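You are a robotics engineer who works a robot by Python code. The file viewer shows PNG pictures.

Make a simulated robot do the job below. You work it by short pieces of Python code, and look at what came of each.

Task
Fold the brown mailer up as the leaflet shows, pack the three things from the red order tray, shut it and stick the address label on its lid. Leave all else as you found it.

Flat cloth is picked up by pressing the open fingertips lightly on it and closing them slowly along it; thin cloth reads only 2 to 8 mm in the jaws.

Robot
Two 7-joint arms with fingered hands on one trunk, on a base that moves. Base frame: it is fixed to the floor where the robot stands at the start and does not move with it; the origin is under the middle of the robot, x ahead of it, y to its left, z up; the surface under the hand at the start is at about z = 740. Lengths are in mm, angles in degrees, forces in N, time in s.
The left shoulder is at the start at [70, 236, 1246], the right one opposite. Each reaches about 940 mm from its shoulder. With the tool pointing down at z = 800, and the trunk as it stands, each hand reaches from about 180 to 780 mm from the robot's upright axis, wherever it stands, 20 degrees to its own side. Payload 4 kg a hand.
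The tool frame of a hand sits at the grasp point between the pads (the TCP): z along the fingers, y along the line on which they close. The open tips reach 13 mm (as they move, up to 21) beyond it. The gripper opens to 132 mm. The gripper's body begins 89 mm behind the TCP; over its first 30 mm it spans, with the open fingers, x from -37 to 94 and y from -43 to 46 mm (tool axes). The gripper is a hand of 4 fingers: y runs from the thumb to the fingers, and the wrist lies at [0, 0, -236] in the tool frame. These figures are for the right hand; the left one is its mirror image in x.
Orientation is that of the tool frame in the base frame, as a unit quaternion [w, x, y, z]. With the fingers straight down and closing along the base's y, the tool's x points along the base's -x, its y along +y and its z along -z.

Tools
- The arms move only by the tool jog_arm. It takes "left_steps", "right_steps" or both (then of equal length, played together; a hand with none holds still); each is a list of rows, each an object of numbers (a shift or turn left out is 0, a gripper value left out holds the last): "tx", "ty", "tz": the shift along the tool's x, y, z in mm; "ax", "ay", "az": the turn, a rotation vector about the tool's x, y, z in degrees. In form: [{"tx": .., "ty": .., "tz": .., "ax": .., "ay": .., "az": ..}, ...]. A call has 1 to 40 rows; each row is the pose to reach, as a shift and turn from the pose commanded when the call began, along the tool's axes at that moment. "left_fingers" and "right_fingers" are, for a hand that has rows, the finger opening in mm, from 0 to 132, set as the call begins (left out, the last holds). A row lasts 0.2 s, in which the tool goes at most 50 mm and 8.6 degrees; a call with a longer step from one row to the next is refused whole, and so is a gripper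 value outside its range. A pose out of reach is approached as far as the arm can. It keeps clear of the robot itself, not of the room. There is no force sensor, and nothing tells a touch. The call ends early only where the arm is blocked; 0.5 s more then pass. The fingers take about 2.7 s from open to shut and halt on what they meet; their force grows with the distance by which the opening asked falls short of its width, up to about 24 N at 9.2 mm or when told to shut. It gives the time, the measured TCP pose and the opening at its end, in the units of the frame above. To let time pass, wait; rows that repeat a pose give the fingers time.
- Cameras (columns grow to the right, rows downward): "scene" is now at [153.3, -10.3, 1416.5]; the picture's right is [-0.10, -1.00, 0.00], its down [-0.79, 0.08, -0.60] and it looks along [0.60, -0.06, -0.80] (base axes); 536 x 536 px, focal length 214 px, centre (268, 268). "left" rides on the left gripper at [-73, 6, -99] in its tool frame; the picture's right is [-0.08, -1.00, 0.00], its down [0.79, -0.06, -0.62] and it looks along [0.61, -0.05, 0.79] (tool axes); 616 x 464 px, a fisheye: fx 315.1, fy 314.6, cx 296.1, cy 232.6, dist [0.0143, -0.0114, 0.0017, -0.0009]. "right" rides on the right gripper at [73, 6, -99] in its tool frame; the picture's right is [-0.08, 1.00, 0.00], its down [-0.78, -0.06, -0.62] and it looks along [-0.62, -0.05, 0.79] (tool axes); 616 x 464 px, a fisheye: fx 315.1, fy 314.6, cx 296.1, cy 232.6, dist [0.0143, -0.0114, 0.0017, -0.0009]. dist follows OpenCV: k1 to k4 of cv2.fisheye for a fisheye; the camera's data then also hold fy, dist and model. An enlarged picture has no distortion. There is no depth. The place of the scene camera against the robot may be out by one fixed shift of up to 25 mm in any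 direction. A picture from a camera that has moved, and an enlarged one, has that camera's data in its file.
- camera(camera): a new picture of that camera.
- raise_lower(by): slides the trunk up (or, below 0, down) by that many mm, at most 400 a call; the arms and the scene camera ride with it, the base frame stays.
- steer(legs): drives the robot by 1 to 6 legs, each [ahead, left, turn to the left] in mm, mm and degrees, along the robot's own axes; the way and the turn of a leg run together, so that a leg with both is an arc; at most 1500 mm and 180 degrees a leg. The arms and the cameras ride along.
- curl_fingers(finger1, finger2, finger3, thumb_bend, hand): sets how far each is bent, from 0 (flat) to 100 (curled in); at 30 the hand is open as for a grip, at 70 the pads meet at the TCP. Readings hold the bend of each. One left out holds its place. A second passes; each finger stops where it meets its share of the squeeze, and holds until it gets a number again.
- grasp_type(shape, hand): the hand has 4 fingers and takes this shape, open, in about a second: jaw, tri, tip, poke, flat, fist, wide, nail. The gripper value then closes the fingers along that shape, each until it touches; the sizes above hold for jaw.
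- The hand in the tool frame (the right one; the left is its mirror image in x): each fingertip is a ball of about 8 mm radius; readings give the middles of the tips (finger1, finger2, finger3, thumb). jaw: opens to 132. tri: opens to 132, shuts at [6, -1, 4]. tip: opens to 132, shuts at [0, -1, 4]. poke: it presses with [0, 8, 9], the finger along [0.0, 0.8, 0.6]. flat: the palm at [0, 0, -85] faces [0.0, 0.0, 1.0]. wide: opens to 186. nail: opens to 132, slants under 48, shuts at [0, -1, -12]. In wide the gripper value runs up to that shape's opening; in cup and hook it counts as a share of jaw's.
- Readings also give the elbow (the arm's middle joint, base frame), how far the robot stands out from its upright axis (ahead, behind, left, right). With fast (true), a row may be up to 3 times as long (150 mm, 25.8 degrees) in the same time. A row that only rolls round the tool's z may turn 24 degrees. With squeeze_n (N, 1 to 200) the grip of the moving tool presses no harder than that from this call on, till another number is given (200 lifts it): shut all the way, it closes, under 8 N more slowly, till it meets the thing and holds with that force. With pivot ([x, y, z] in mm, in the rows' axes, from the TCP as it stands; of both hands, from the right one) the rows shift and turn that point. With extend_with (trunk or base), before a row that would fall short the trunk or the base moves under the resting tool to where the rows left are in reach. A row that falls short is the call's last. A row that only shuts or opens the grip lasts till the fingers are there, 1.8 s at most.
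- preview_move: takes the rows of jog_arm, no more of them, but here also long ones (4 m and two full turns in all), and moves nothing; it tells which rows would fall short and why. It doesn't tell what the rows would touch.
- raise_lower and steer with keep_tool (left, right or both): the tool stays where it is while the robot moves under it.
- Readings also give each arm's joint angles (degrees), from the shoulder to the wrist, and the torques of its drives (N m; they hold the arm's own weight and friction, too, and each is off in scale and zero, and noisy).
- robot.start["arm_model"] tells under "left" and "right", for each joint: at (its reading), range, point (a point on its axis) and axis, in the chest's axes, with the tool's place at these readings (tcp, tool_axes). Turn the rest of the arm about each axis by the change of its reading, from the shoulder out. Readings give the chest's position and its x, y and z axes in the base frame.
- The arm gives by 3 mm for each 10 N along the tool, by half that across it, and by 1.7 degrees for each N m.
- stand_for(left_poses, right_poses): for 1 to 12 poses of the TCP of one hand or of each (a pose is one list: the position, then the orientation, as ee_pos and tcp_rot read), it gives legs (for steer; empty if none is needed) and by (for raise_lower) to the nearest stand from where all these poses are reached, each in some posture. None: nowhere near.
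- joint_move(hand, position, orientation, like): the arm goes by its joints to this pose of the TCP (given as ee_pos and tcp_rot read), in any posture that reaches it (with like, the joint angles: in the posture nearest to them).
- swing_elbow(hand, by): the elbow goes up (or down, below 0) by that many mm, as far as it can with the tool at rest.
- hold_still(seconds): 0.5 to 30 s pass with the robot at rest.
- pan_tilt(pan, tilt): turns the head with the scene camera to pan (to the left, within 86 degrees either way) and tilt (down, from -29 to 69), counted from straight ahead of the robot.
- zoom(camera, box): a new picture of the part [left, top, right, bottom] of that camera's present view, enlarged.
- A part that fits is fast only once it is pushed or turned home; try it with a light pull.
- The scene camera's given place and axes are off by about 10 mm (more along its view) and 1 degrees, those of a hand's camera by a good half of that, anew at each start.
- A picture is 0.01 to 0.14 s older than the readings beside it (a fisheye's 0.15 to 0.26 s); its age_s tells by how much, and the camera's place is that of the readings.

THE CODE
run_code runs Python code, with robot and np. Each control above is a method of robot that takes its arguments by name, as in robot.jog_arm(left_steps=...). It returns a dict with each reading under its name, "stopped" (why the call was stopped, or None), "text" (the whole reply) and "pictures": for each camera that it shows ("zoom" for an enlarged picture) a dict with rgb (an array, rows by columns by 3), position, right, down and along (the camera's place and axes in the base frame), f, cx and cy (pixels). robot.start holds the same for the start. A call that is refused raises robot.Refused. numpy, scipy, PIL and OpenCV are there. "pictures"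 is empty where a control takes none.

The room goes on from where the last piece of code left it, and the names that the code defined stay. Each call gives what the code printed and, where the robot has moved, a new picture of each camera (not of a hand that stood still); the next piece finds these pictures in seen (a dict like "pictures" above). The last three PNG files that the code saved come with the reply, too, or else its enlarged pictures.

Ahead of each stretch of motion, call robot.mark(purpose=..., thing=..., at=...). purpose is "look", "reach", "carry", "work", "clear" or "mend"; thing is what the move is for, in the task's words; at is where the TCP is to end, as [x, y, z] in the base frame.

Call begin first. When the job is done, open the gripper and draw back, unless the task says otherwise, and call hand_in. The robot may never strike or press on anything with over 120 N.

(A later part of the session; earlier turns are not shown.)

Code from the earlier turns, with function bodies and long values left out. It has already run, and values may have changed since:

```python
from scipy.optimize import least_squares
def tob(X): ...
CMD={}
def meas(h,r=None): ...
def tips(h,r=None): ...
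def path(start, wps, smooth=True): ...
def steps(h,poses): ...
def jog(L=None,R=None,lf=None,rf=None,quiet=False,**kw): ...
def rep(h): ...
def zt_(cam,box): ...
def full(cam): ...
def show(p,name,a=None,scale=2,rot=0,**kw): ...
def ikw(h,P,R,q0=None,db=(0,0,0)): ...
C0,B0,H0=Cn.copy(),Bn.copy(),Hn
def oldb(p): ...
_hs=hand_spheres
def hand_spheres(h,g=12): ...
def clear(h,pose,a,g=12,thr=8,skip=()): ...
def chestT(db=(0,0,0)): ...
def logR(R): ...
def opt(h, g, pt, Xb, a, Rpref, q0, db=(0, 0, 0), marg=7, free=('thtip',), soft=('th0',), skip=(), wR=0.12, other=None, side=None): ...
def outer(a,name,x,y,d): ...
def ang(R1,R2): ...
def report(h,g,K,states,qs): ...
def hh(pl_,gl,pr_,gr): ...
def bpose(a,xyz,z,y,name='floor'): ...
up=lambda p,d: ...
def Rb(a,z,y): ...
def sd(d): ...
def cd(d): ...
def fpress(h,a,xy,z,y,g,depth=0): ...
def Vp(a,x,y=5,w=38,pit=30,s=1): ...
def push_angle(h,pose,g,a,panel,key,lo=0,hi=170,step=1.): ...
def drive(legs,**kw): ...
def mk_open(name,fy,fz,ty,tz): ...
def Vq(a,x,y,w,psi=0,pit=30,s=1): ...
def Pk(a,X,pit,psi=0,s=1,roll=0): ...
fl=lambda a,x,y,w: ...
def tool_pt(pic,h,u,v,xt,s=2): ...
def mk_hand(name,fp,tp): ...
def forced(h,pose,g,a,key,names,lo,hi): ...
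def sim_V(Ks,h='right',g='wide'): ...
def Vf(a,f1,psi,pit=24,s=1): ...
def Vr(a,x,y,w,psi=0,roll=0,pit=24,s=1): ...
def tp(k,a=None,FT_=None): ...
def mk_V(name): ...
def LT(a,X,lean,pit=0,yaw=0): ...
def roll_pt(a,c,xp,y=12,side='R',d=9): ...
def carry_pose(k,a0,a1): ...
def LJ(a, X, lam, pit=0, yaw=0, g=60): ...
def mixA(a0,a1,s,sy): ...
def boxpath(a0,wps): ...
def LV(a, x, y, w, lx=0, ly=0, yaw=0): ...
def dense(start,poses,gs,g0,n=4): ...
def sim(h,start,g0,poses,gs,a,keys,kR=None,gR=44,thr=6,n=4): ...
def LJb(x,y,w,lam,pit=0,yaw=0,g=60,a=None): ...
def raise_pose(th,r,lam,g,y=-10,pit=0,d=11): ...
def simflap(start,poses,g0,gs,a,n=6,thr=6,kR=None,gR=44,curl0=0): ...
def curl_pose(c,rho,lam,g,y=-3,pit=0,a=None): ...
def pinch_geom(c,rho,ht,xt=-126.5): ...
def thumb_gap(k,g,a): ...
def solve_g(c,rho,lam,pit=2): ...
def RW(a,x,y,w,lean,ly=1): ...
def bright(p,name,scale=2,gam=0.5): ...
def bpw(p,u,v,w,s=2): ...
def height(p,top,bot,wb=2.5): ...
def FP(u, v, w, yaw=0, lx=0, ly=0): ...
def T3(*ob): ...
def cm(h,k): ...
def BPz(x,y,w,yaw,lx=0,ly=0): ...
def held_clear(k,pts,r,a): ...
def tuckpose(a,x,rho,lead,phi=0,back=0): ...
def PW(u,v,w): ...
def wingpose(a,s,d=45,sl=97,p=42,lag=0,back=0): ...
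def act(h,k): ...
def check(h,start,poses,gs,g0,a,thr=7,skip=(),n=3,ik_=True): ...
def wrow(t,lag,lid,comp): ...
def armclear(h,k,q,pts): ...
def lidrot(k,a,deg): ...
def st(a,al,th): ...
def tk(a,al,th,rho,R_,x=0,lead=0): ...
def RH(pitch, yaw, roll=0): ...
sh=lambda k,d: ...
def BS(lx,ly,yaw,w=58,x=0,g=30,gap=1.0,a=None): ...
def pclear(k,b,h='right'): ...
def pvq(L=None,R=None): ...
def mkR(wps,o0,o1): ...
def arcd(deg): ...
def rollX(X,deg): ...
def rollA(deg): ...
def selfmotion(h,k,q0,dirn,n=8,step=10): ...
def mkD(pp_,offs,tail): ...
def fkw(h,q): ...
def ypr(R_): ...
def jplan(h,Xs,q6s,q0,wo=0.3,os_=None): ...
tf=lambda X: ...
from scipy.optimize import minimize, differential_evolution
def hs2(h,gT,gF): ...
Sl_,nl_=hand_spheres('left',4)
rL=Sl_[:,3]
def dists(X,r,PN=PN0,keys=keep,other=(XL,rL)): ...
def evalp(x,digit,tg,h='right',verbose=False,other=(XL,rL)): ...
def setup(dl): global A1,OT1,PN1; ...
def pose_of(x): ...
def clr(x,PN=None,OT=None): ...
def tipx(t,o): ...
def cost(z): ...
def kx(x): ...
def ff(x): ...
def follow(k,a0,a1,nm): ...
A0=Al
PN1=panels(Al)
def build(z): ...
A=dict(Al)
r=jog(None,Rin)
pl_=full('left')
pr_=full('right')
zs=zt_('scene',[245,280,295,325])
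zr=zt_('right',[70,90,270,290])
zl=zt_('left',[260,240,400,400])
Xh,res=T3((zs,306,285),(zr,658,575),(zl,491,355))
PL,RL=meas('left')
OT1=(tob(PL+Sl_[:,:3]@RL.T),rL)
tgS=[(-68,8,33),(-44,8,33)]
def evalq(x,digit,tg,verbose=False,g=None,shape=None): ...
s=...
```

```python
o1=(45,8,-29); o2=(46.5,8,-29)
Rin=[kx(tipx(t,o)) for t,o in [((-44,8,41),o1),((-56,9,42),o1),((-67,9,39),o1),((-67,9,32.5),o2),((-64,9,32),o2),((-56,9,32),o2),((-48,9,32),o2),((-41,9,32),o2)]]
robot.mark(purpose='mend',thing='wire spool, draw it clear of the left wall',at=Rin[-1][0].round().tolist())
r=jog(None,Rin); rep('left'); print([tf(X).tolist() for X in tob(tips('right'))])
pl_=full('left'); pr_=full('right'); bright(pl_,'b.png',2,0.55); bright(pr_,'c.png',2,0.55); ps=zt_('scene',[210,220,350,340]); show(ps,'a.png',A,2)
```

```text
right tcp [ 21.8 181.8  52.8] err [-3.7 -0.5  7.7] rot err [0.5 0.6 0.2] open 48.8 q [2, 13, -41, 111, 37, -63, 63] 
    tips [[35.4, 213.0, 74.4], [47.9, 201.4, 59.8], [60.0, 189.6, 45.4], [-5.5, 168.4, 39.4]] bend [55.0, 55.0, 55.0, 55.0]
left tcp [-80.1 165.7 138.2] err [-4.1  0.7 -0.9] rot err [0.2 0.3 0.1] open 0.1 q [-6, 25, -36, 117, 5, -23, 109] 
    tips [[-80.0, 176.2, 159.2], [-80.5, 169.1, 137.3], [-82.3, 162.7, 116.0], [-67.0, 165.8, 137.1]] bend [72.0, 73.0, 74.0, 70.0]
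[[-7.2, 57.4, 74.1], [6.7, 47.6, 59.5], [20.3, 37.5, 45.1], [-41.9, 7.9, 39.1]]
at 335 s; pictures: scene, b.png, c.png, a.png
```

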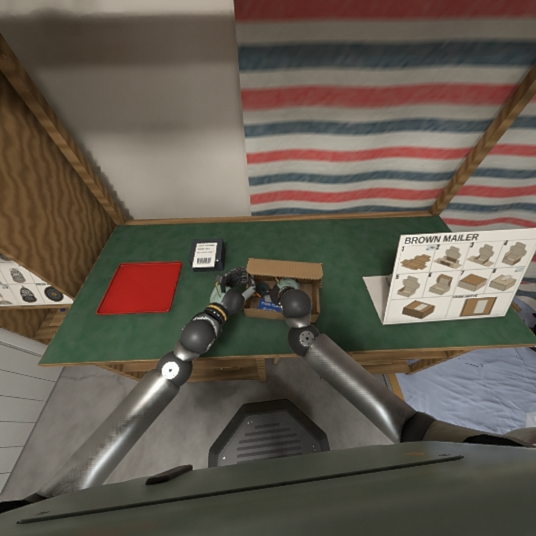

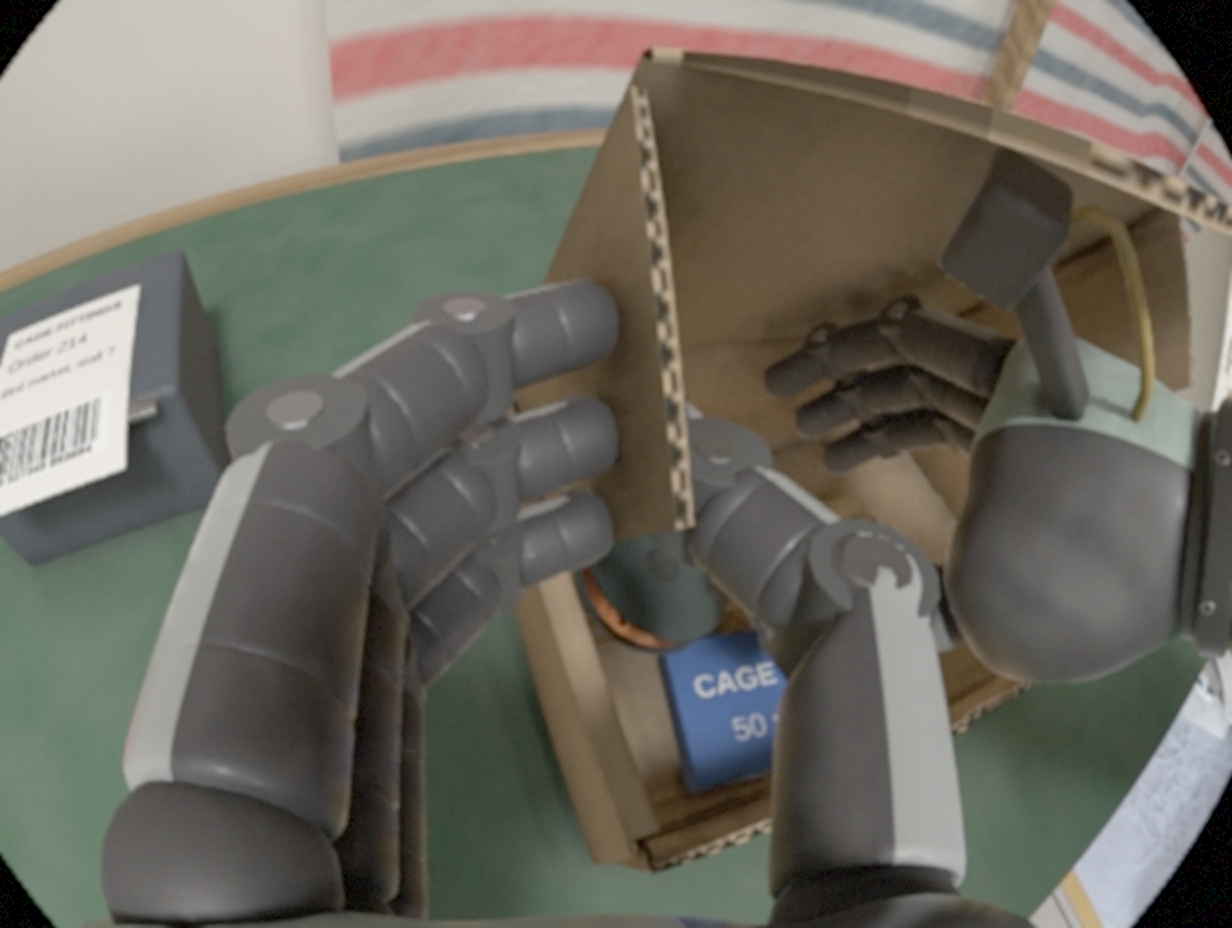

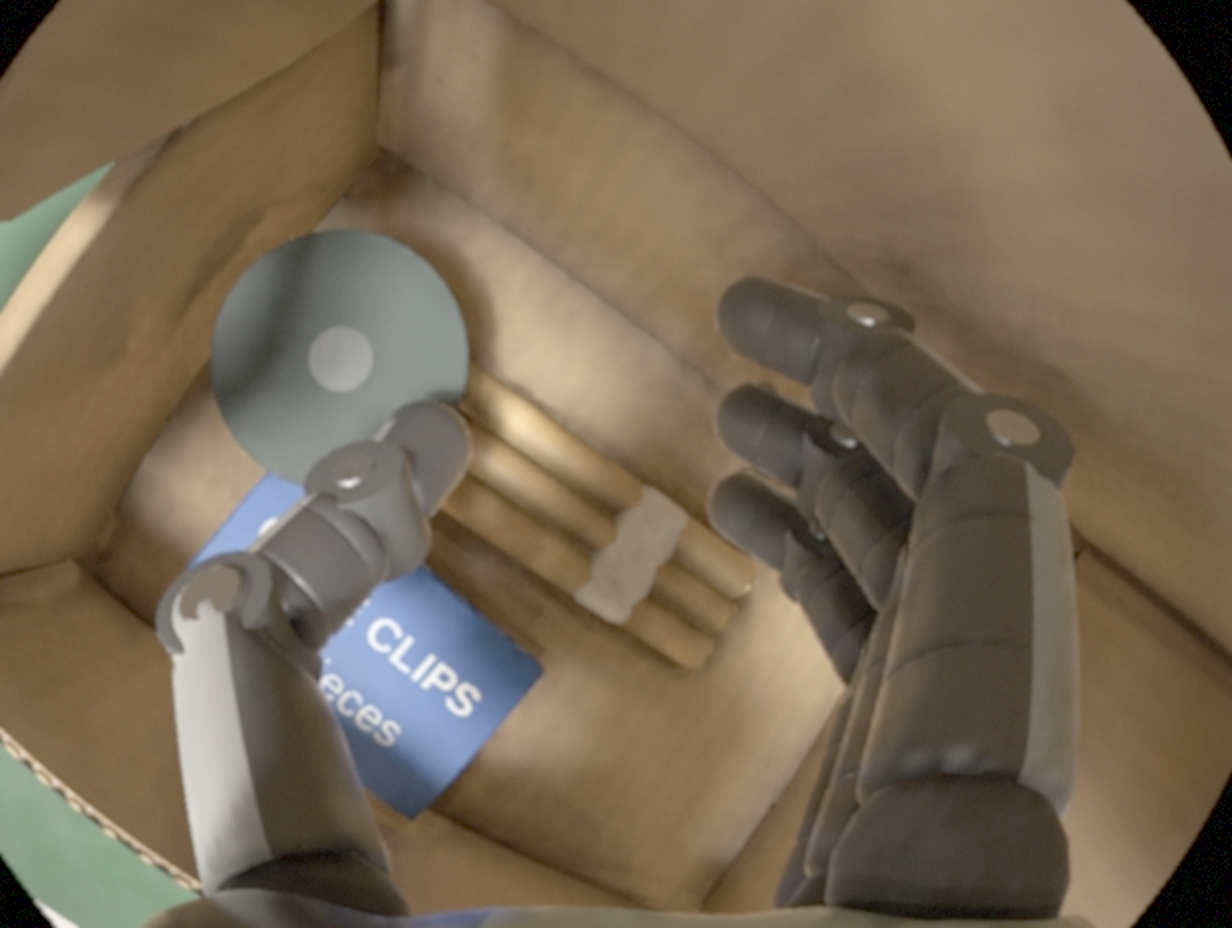

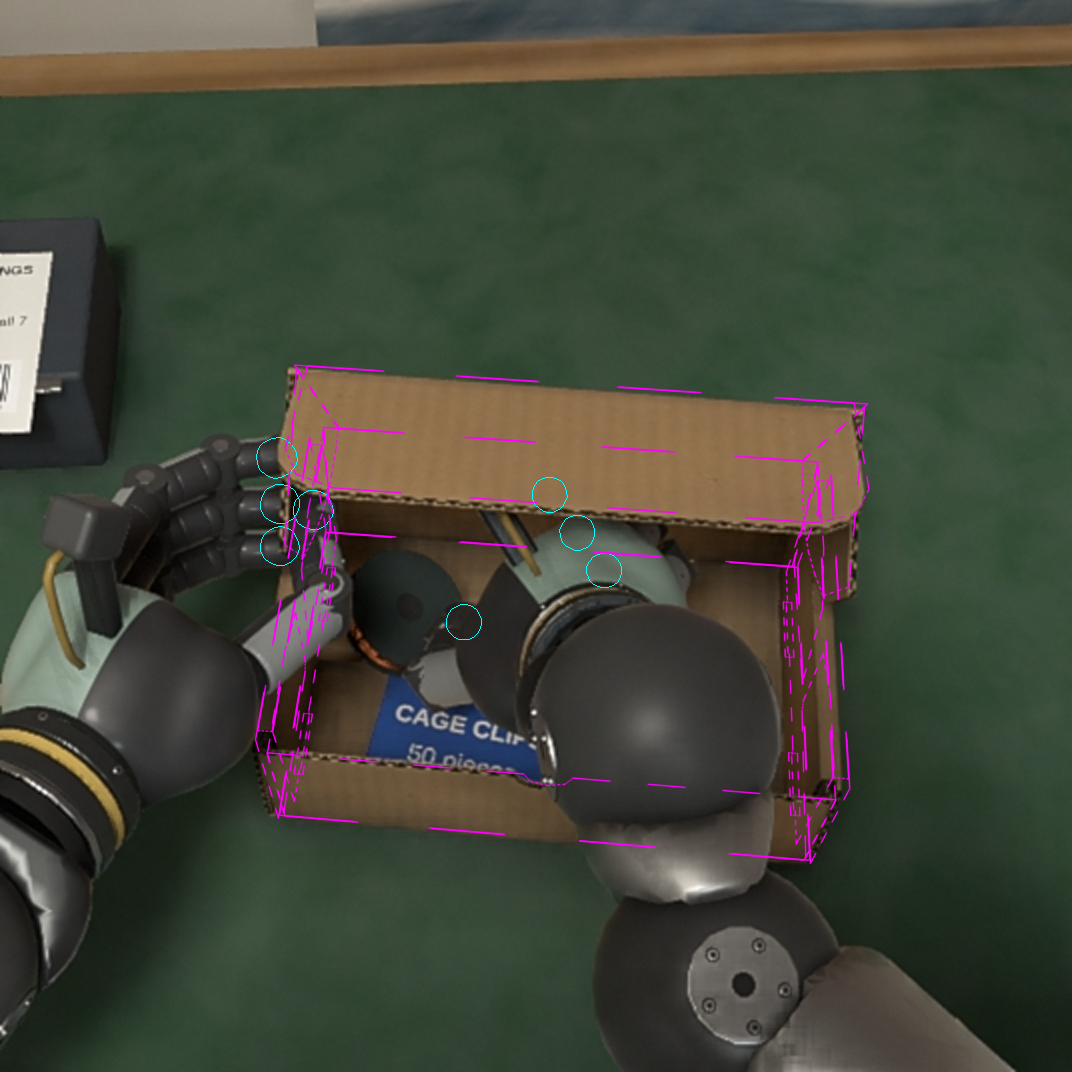

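```python
zs=zt_('scene',[245,280,295,325]); bright(zs,'a.png',2,0.4); zr=zt_('right',[70,90,270,290]); bright(zr,'c.png',2,0.55); zl=zt_('left',[260,240,400,400]); bright(zl,'b.png',2,0.45)
Xh,res=T3((pr_,341,358),(pl_,665,562),(ps,408,606)); print(tf(Xh),res,tf(T3((pr_,341,358),(pl_,665,562))[0]))
for w in (12,15,18): print(w,'dowel ends',[tf(bpw(pr_,u,v,w)).tolist() for u,v in ((748,580),(728,625),(703,662))],'band',tf(bpw(pr_,635,555,w)),'blue',[tf(bpw(pr_,u,v,w)).tolist() for u,v in ((541,668),(410,817),(270,476))])
```

```text
[-68.4  14.8  37.3] [0.9, 0.9, 0.4] [-68.7  14.7  37.2]
12 dowel ends [[52.3, 31.2, 11.7], [54.1, 17.0, 11.7], [53.3, 4.2, 11.7]] band [18.5 18.8 11.7] blue [[13.4, -20.1, 11.7], [6.1, -75.2, 11.7], [-71.7, -17.7, 11.7]]
15 dowel ends [[50.6, 30.5, 14.7], [52.4, 16.6, 14.7], [51.6, 4.1, 14.7]] band [17.5 18.4 14.7] blue [[12.5, -19.7, 14.7], [5.3, -73.8, 14.7], [-71.0, -17.4, 14.7]]
18 dowel ends [[48.9, 29.9, 17.7], [50.7, 16.3, 17.7], [49.9, 3.9, 17.7]] band [16.5 18.  17.7] blue [[11.5, -19.4, 17.7], [4.5, -72.4, 17.7], [-70.4, -17.1, 17.7]]
at 335 s; pictures: a.png, c.png, b.png
```

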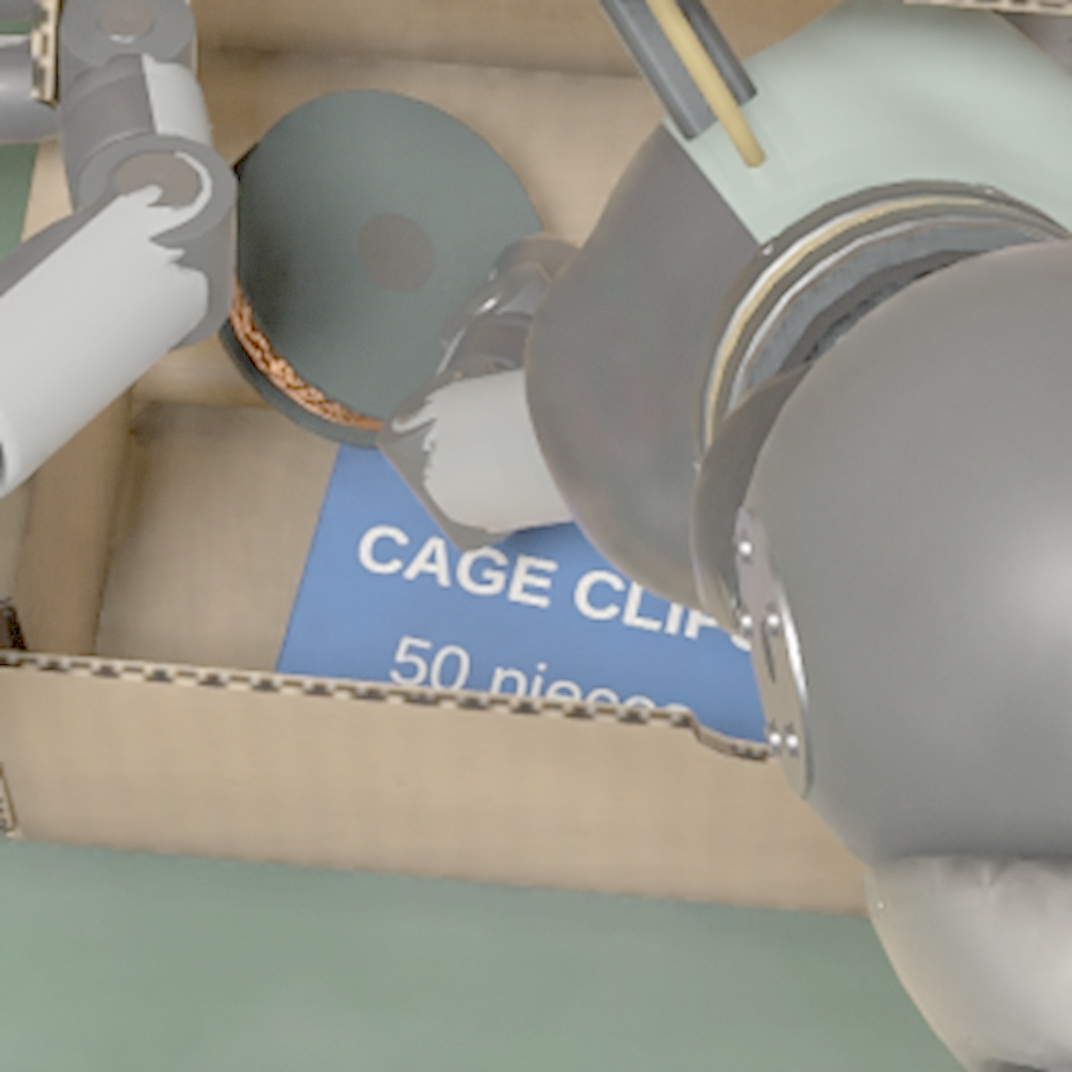

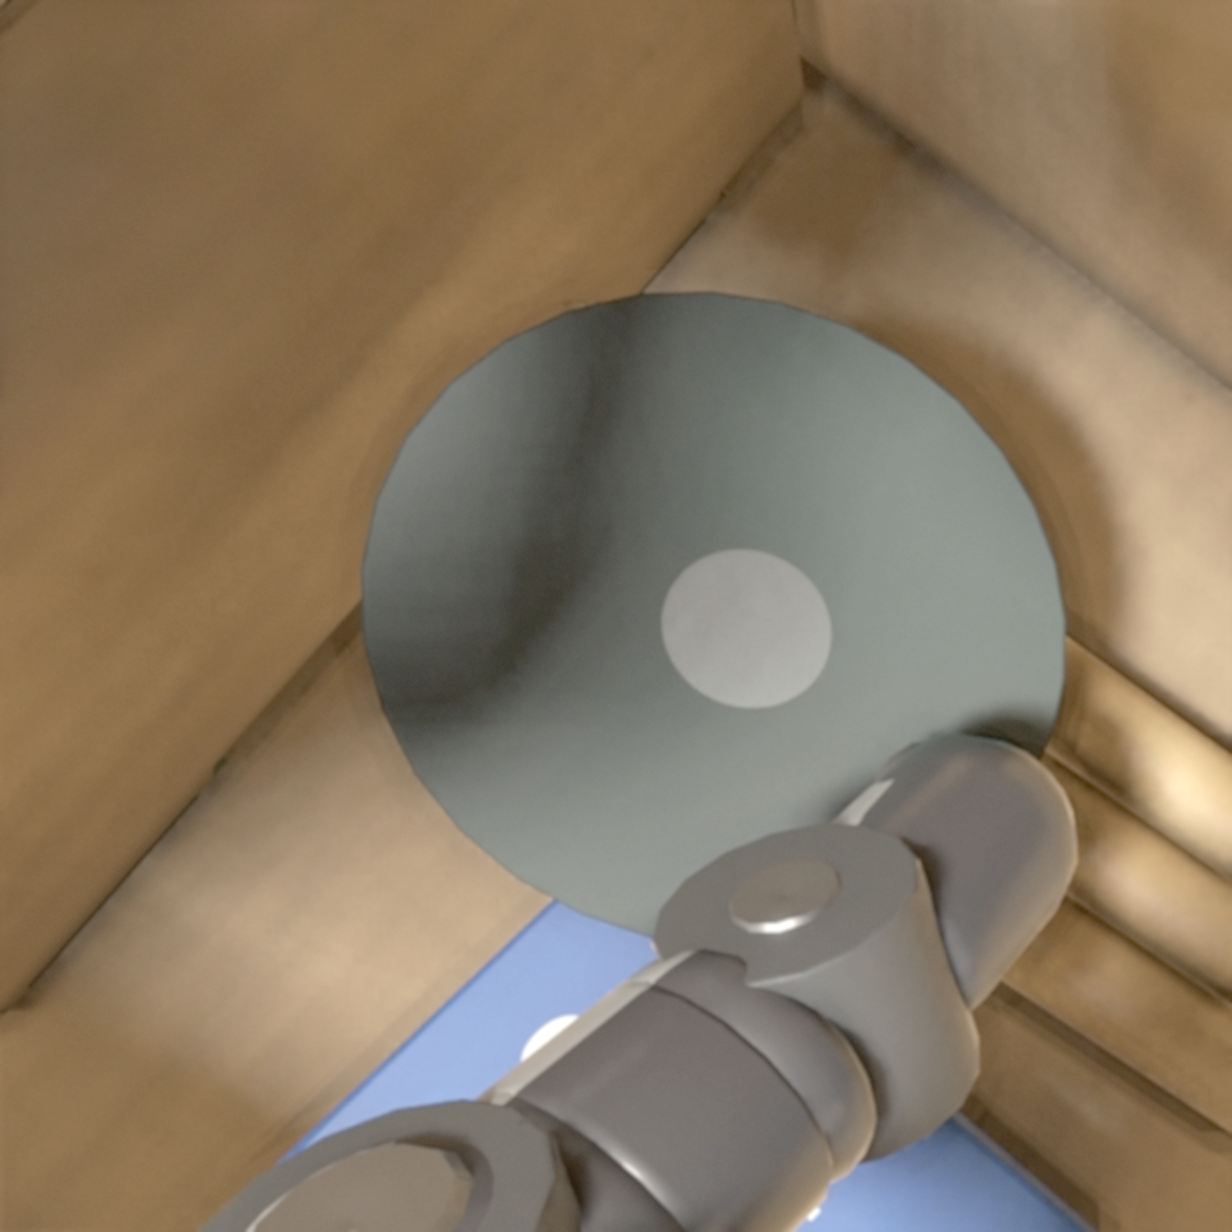

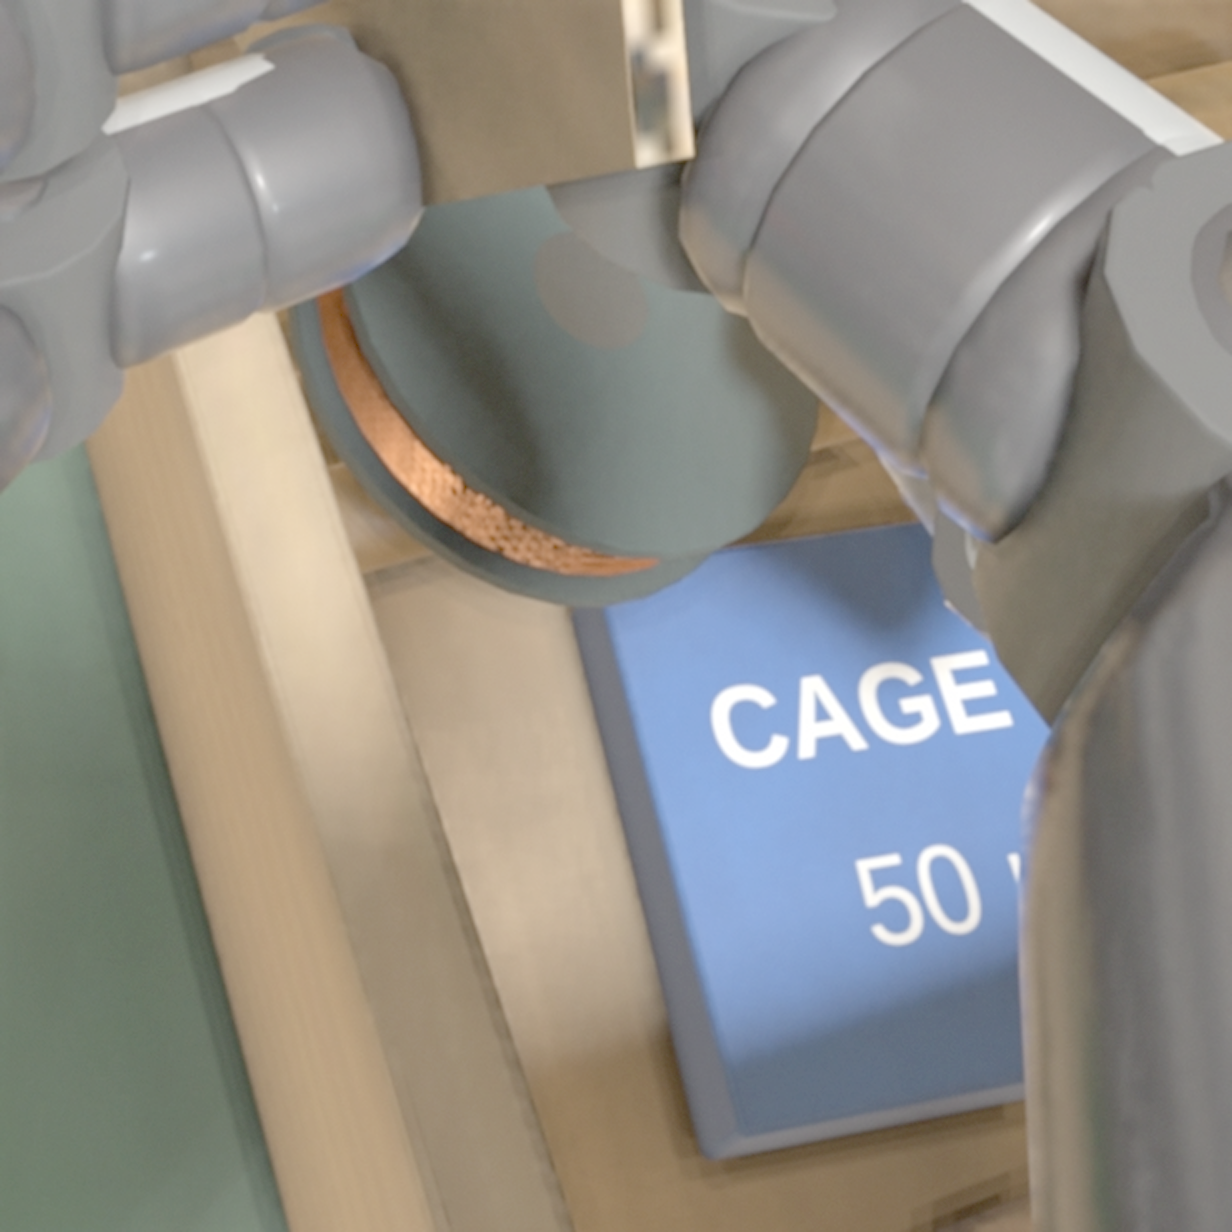

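```python
tgD=[(-8,10,20),(18,10,20)]; tgB=[(-2,-29,21),(-2,-16,21)]
for tg_,nm_ in ((tgD,'D'),(tgB,'B')):
  for rb in ((-22,-12),(-12,-4)):
    s=differential_evolution(lambda x:-evalq(x,'f3tip',tg_,g=4),[(15,70),(-20,50),rb],seed=1,maxiter=20,popsize=9,tol=0.01,polish=False)
    print(nm_,s.x.round(),round(-s.fun,1),evalq(s.x,'f3tip',tg_,True,4)[1:])
print(_hs('right',4)[0][[0,24,36]],_hs('right',4)[1][24])
```

```text
D [ 53.   8. -22.] 4.3 (array([ 35., 171.,  35.]), [('F', 'sidebox', 4), ('lid', 'cam', 10), ('tuck', 'wrist', 4), ('things', 'thtip', 11)], array([-0.56, -0.23,  0.79]))
D [ 52.  10. -12.] 3.1 (array([ 37., 173.,  37.]), [('F', 'sidebox', 3), ('lid', 'cam', 3), ('tuck', 'wrist', 3), ('things', 'thtip', 14)], array([-0.61, -0.13,  0.79]))
B [ 57.  -4. -13.] 9.7 (array([ 17., 155.,  37.]), [('F', 'th2', 10), ('things', 'thtip', 13)], array([-0.53, -0.12,  0.84]))
B [56.  3. -6.] 10.0 (array([ 18., 154.,  38.]), [('F', 'th2', 10)], array([-0.55, -0.06,  0.83]))
[[ 23.          10.           5.           8.        ]
 [-23.          10.           5.           8.        ]
 [  0.         -10.93333333   3.46666667   9.        ]] f3tip
at 335 s; pictures: none, as the robot has not moved
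```

```python
zf=zt_('right',[340,120,460,300]); bright(zf,'a.png',2,0.4); zf=zt_('left',[360,150,500,260]); bright(zf,'b.png',2,0.4)
def nailang(digit,g,o):
    S,nm=hs2('right',g,g); i=nm.index(digit); l=S[i,:3]-S[i+3,:3]; l/=np.linalg.norm(l); dors=np.array([0,l[2],-l[1]])*(1 if digit[0]=='f' else -1); nd=(l+dors)/2**.5
    dn=-(B0.T@RH(*o))[2]; return np.degrees(np.arccos(dn@nd))
for digit,rb in (('f3tip',(-25,40)),('thtip',(-40,-5))):
  for amin in (46,55):
    def f(x):
        tg_=[(x[4],7,21),(x[4]+22,7,21)]
        return -evalq(x,digit,tg_,g=x[3])+max(0,amin-nailang(digit,x[3],x[:3]))*2
    s=differential_evolution(f,[(15,70),(-30,70),rb,(0,140),(-30,30)],seed=2,maxiter=30,popsize=9,tol=0.01,polish=False); x=s.x
    print(digit,amin,x.round(),round(-s.fun,1),round(nailang(digit,x[3],x[:3])),evalq(x,digit,[(x[4],7,21),(x[4]+22,7,21)],True,x[3])[1:])
print(nailang('thtip',50,o2))
```

```text
f3tip 46 [ 33.  57.  29. 136. -10.] 12.5 52 (array([ -4., 129.,  72.]), [('F', 'sidebox', 13), ('tuck', 'cam', 12)], array([-0.73,  0.41,  0.55]))
f3tip 55 [ 53.  46.   0. 140.  20.] 16.1 69 (array([ 11., 112.,  39.]), [], array([-0.6,  0. ,  0.8]))
thtip 46 [ 45. -29. -24. 133.  24.] 3.0 46 (array([151., 139.,  46.]), [('F', 'palm', 3), ('SR', 'f32', 4), ('rR', 'f32', 4), ('IR', 'f32', 8), ('wR', 'f12', 6)], array([-0.64, -0.29,  0.71]))
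thtip 55 [ 33. -30. -17. 139.  25.] -1.1 57 (array([153., 126.,  43.]), [('F', 'palm', -1), ('SR', 'f32', 0), ('rR', 'f22', 2), ('IR', 'f22', 5)], array([-0.8 , -0.25,  0.55]))
37.397891194153196
at 335 s; pictures: a.png, b.png
```

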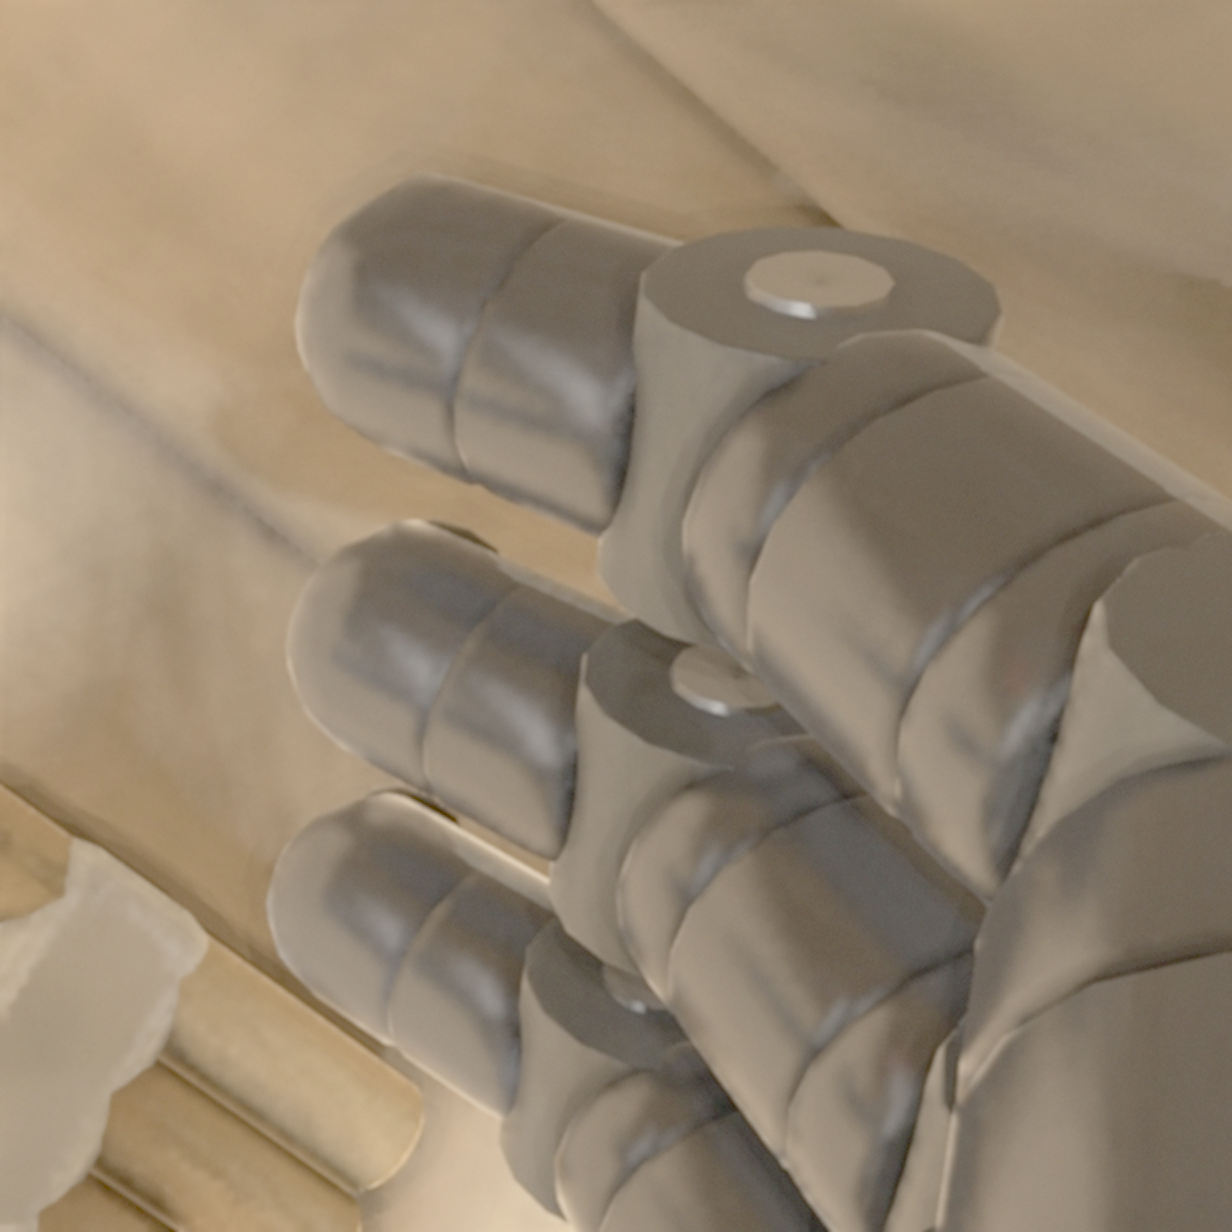

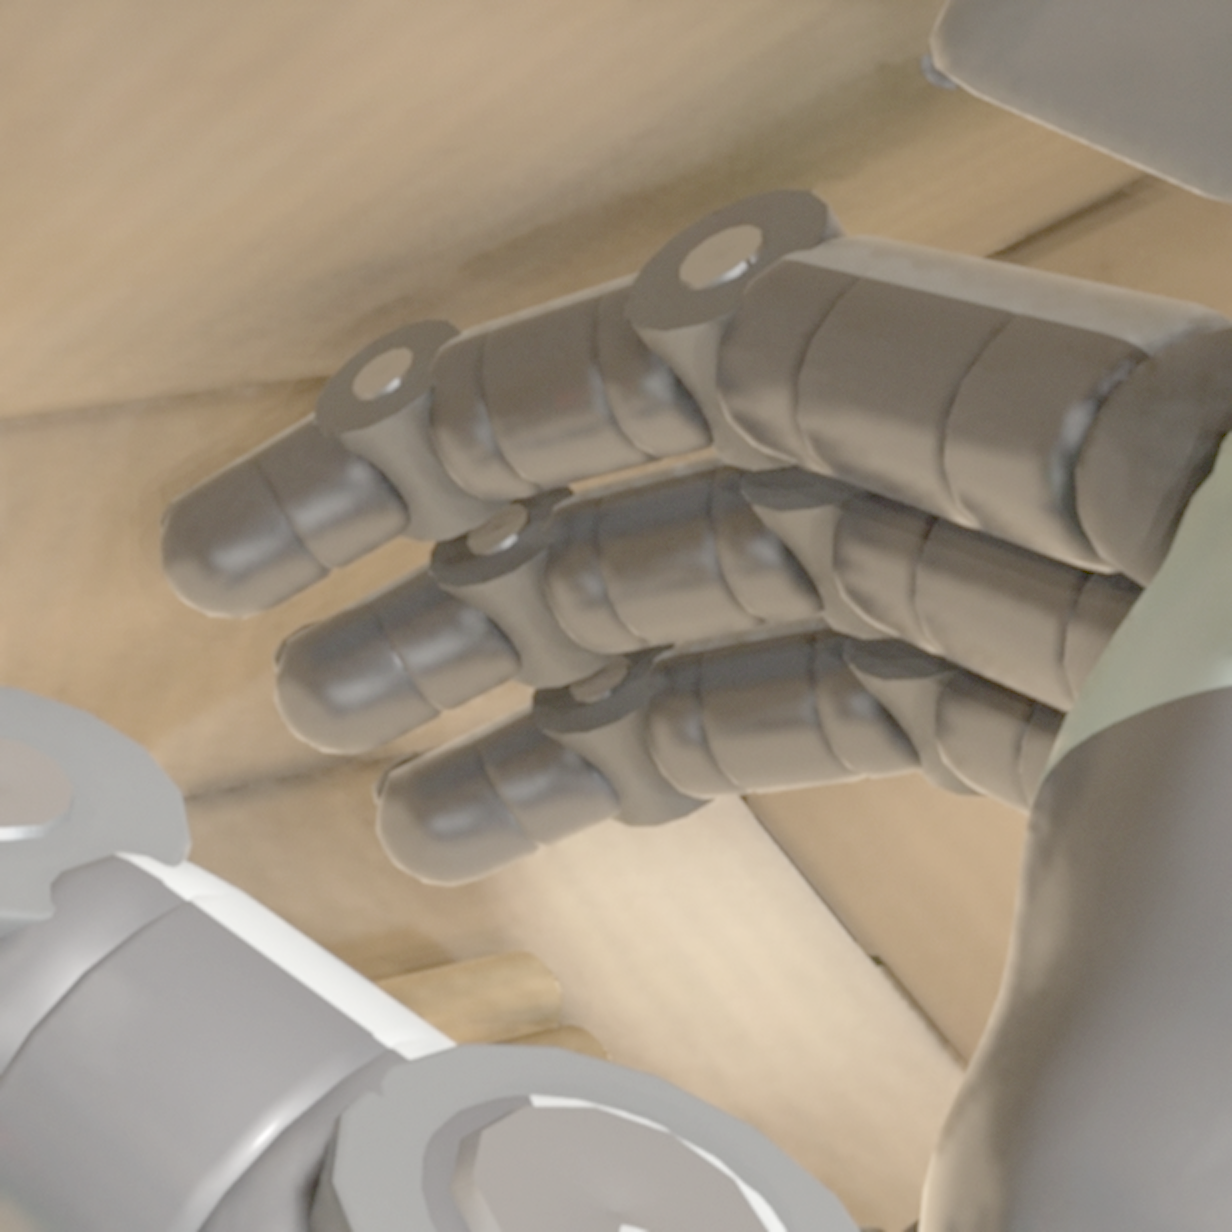

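```python
def clrg(x,g):
    S,nm=hand_spheres('right',int(round(g/2)*2)); P,R_=pose_of(x); X=P+S[:,:3]@R_.T; D=dists(X,S[:,3],PN1,other=OT1); return np.array([d.min() for d in D.values()]),list(D),[nm[d.argmin()] for d in D.values()]
def tipg(t,o,g,digit='f3tip'):
    S,nm=hand_spheres('right',g); R_=B0.T@RH(*o); return np.r_[fl(A0,*t)-R_@S[nm.index(digit),:3],o]
for g in (110,124,132,140):
    tg_=[(5,7,21),(30,7,21),(0,-29,21)]
    s=differential_evolution(lambda x:-evalq(x,'f3tip',tg_,g=g),[(35,70),(20,75),(-10,20)],seed=2,maxiter=20,popsize=9,tol=0.01,polish=False); x=s.x
    print(g,x.round(),round(-s.fun,1),round(nailang('f3tip',g,x[:3])),evalq(x,'f3tip',tg_,True,g)[1:], ikw('right',*kx(tipg(tg_[0],x,g)))[0].round())
```

```text
110 [ 55.  55. -10.] 3.4 65 (array([-12.,  76.,  32.]), [('F', 'sidebox', 5), ('tuck', 'wrist', 3), ('things', 'thtip', 4)], array([-0.57, -0.1 ,  0.82])) [  6.  18. -17. 109. -69. -52. 126.]
124 [54. 63. -9.] 1.7 70 (array([-8., 65., 33.]), [('F', 'sidebox', 3), ('tuck', 'wrist', 2), ('things', 'thtip', 4)], array([-0.58, -0.09,  0.81])) [ 12.  31. -29. 110. -64. -39. 130.]
132 [54. 67. -9.] 1.0 72 (array([-4., 58., 32.]), [('F', 'sidebox', 2), ('tuck', 'wrist', 1), ('things', 'thtip', 2)], array([-0.58, -0.09,  0.81])) [ 15.  35. -34. 110. -62. -34. 129.]
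140 [62. 54. -7.] 0.4 71 (array([-24.,  67.,  32.]), [('tuck', 'wrist', 0), ('hand', 'cam', 1), ('things', 'thtip', 4)], array([-0.46, -0.06,  0.89])) [ -7. -19. -13. 112.  43. -87.  -3.]
at 335 s; pictures: none, as the robot has not moved
```

```python
def search(digit,tgf,bounds,amin=50,seed=2):
    def f(x): return -evalq(x,digit,tgf(x),g=x[3])+max(0,amin-nailang(digit,x[3],x[:3]))*2
    s=differential_evolution(f,bounds,seed=seed,maxiter=30,popsize=9,tol=0.01,polish=False); x=s.x
    print(digit,x.round(),round(-s.fun,1),round(nailang(digit,x[3],x[:3])),evalq(x,digit,tgf(x),True,x[3])[1:]); return x
print('blue')
tB=lambda x:[(x[4],-28,21),(x[4],-16,21)]
for b in ([(25,70),(-20,30),(-20,40),(30,186),(-15,5)],[(25,70),(30,80),(-20,40),(60,186),(-15,5)]): search('f3tip',tB,b)
search('thtip',tB,[(15,70),(-40,60),(-100,0),(30,186),(-15,5)])
print('dowels')
tD=lambda x:[(x[4],7,21),(x[4]+24,7,21)]
for b in ([(25,70),(-20,30),(-20,40),(30,186),(-30,30)],[(25,70),(30,80),(-20,40),(60,186),(-30,30)],[(25,70),(20,60),(-20,40),(40,110),(-30,30)]): search('f3tip',tD,b)
```

```text
blue
f3tip [ 53.  30.  25. 135.   5.] 3.3 54 (array([-33., 143.,  57.]), [('F', 'f32', 4), ('SL', 'th0', 3), ('rL', 'th0', 4), ('IL', 'th1', 8), ('hand', 'palm', 6)], array([-0.54,  0.25,  0.8 ]))
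f3tip [ 54.  54.  -5.  84. -14.] 11.7 54 (array([-21., 106.,  36.]), [('F', 'f32', 12), ('hand', 'cam', 13), ('things', 'thtip', 12)], array([-0.59, -0.05,  0.81]))
thtip [ 59. -40. -29. 179. -11.] 10.1 51 (array([115., 115.,  50.]), [('F', 'th2', 10), ('SR', 'f31', 12), ('rR', 'f31', 12)], array([-0.45, -0.25,  0.86]))
dowels
f3tip [ 45.  29.  15. 108.  28.] 13.5 55 (array([ 29., 149.,  52.]), [('F', 'sidebox', 14)], array([-0.68,  0.18,  0.71]))
f3tip [ 52.  47.   7. 155.   7.] 16.6 70 (array([ -7., 113.,  46.]), [], array([-0.62,  0.07,  0.78]))
f3tip [ 46.  32.  15. 110.  30.] 14.0 54 (array([ 30., 147.,  52.]), [], array([-0.67,  0.18,  0.72]))
at 335 s; pictures: none, as the robot has not moved
```

```python
oD=(52,47,5); gD=150
x0=np.r_[tob(meas('right')[0]),ypr(meas('right')[1])].astype(float); xl=tipx((-40,8,50),(43,8,-29))
xh=tipg((8,7,36),oD,gD); print(x0.round(),xl.round(),xh.round(),clrg(xh,gD)[0].round())
K=4
def buildz(z): return np.vstack([xl,z.reshape(K,6),xh])
GW=[(50,60),(60,85),(80,120),(110,150),(150,150),(150,150)]
def cost(z):
    Xs=buildz(z); c=0
    for i,(a_,b_) in enumerate(zip(Xs[:-1],Xs[1:])):
        for s in (0.5,1.0):
            for j in (0,1):
                g=GW[i][j]*(1-s)+GW[i+1][j]*s; c+=(np.maximum(0,20-clrg(a_+(b_-a_)*s,round(g/10)*10)[0])**3).sum()/100
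    d=np.diff(Xs,axis=0)*[1,1,1,2.5,2.5,2]; return c+(d**2).sum()/150
z0=np.array([[32,160,78,32,12,-15],[40,140,95,28,22,2],[35,125,100,30,35,15],[12,118,85,42,45,15]],float).ravel()
s=minimize(cost,z0,method='L-BFGS-B',options=dict(maxiter=40,eps=0.05)); XS3=buildz(s.x)
for i,(a_,b_) in enumerate(zip(XS3[:-1],XS3[1:])):
    for u_ in (0.33,0.67,1):
        x=a_+(b_-a_)*u_; o=[]
        for j in (0,1):
            c,k_,n_=clrg(x,GW[i][j]*(1-u_)+GW[i+1][j]*u_); o.append([(k_[m],n_[m],round(float(c[m]))) for m in np.argsort(c)[:2]])
        print(x.round(),o)
```

```text
[ 22. 182.  53.  46.   9. -28.] [ 25. 181.  65.  43.   8. -29.] [-26. 116.  59.  52.  47.   5.] [20. 43. 37. 13. 25. 31. 29. 82. 77. 77. 51. 69. 32. 28.]
[ 25. 169.  71.  37.   6. -23.] [[('tuck', 'cam', 8), ('F', 'sidebox', 13)], [('tuck', 'cam', 8), ('F', 'sidebox', 13)]]
[ 26. 157.  77.  31.   4. -16.] [[('tuck', 'cam', 10), ('F', 'th2', 14)], [('tuck', 'cam', 10), ('F', 'th2', 13)]]
[ 26. 146.  83.  24.   2. -10.] [[('F', 'th2', 12), ('tuck', 'cam', 16)], [('F', 'th2', 11), ('tuck', 'cam', 16)]]
[ 24. 134.  91.  25.   6.  -7.] [[('F', 'f32', 16), ('tuck', 'cam', 16)], [('F', 'th1', 15), ('tuck', 'cam', 16)]]
[ 22. 122.  99.  26.  10.  -4.] [[('F', 'f32', 19), ('tuck', 'cam', 20)], [('F', 'th1', 18), ('tuck', 'cam', 20)]]
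[ 21. 111. 107.  27.  14.  -1.] [[('F', 'f31', 21), ('tuck', 'cam', 26)], [('F', 'thtip', 21), ('tuck', 'cam', 26)]]
[ 17. 105. 106.  29.  18.  -2.] [[('F', 'thtip', 19), ('tuck', 'cam', 26)], [('F', 'thtip', 17), ('tuck', 'cam', 26)]]
[ 13. 100. 104.  31.  23.  -2.] [[('F', 'thtip', 16), ('tuck', 'cam', 26)], [('F', 'thtip', 19), ('tuck', 'cam', 26)]]
[ 10.  94. 103.  33.  28.  -2.] [[('F', 'thtip', 19), ('tuck', 'cam', 26)], [('F', 'f31', 26), ('tuck', 'cam', 26)]]
[ 4. 96. 91. 36. 32. -3.] [[('F', 'thtip', 16), ('tuck', 'cam', 20)], [('tuck', 'cam', 20), ('F', 'f32', 22)]]
[-1. 99. 79. 39. 35. -5.] [[('tuck', 'cam', 18), ('F', 'f32', 18)], [('tuck', 'cam', 18), ('F', 'f32', 19)]]
[ -7. 101.  67.  42.  39.  -6.] [[('F', 'f32', 17), ('tuck', 'cam', 21)], [('F', 'f32', 17), ('tuck', 'cam', 21)]]
[-13. 106.  64.  46.  42.  -2.] [[('tuck', 'cam', 16), ('F', 'f32', 19)], [('tuck', 'cam', 16), ('F', 'f32', 19)]]
[-20. 111.  61.  49.  44.   1.] [[('tuck', 'cam', 15), ('F', 'f32', 23)], [('tuck', 'cam', 15), ('F', 'f32', 23)]]
[-26. 116.  59.  52.  47.   5.] [[('tuck', 'wrist', 13), ('F', 'thtip', 20)], [('tuck', 'wrist', 13), ('F', 'thtip', 20)]]
at 335 s; pictures: none, as the robot has not moved
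```

```python
Rin=path(CMD['right'],[(*kx(xl),2),(*kx(XS3[1]),4)]); print(steps('right',Rin))
R2_=path(Rin[-1],[(*kx(XS3[2]),3),(*kx(XS3[3]),4),(*kx(XS3[4]),3),(*kx(XS3[5]),3)]); print(pvq(None,Rin+R2_+[kx(tipg((8,7,18),oD,gD)),kx(tipg((34,7,18),oD,gD))]))
robot.mark(purpose='mend',thing='dowels, lying against the left wall',at=Rin[-1][0].round().tolist())
r=jog(None,Rin); rep('left')
pl_=full('left'); pr_=full('right'); bright(pl_,'b.png',2,0.55); bright(pr_,'c.png',2,0.55); ps=zt_('scene',[210,220,350,340]); show(ps,'a.png',A,2)
```

```text
(np.float64(13.3), np.float64(7.4))
every row is in reach
right tcp [ 25.8 144.6  81.7] err [-1.6 -0.4  0.2] rot err [ 0.2 -0.1  0.1] open 49.3 q [-9, 12, -50, 113, 56, -30, 73] 
    tips [[53.7, 161.0, 105.7], [57.9, 153.2, 85.1], [61.6, 145.2, 64.7], [-8.4, 144.6, 73.9]] bend [55.0, 55.0, 55.0, 55.0]
left tcp [-80.4 166.  138.2] err [-4.5  1.  -0.9] rot err [0.2 0.2 0.2] open 0.1 q [-6, 25, -36, 117, 6, -23, 109] 
    tips [[-81.8, 177.0, 159.6], [-80.9, 169.3, 137.3], [-81.3, 161.7, 115.4], [-67.3, 166.0, 137.2]] bend [71.0, 73.0, 74.0, 70.0]
at 337 s; pictures: scene, right, b.png, c.png, a.png
```

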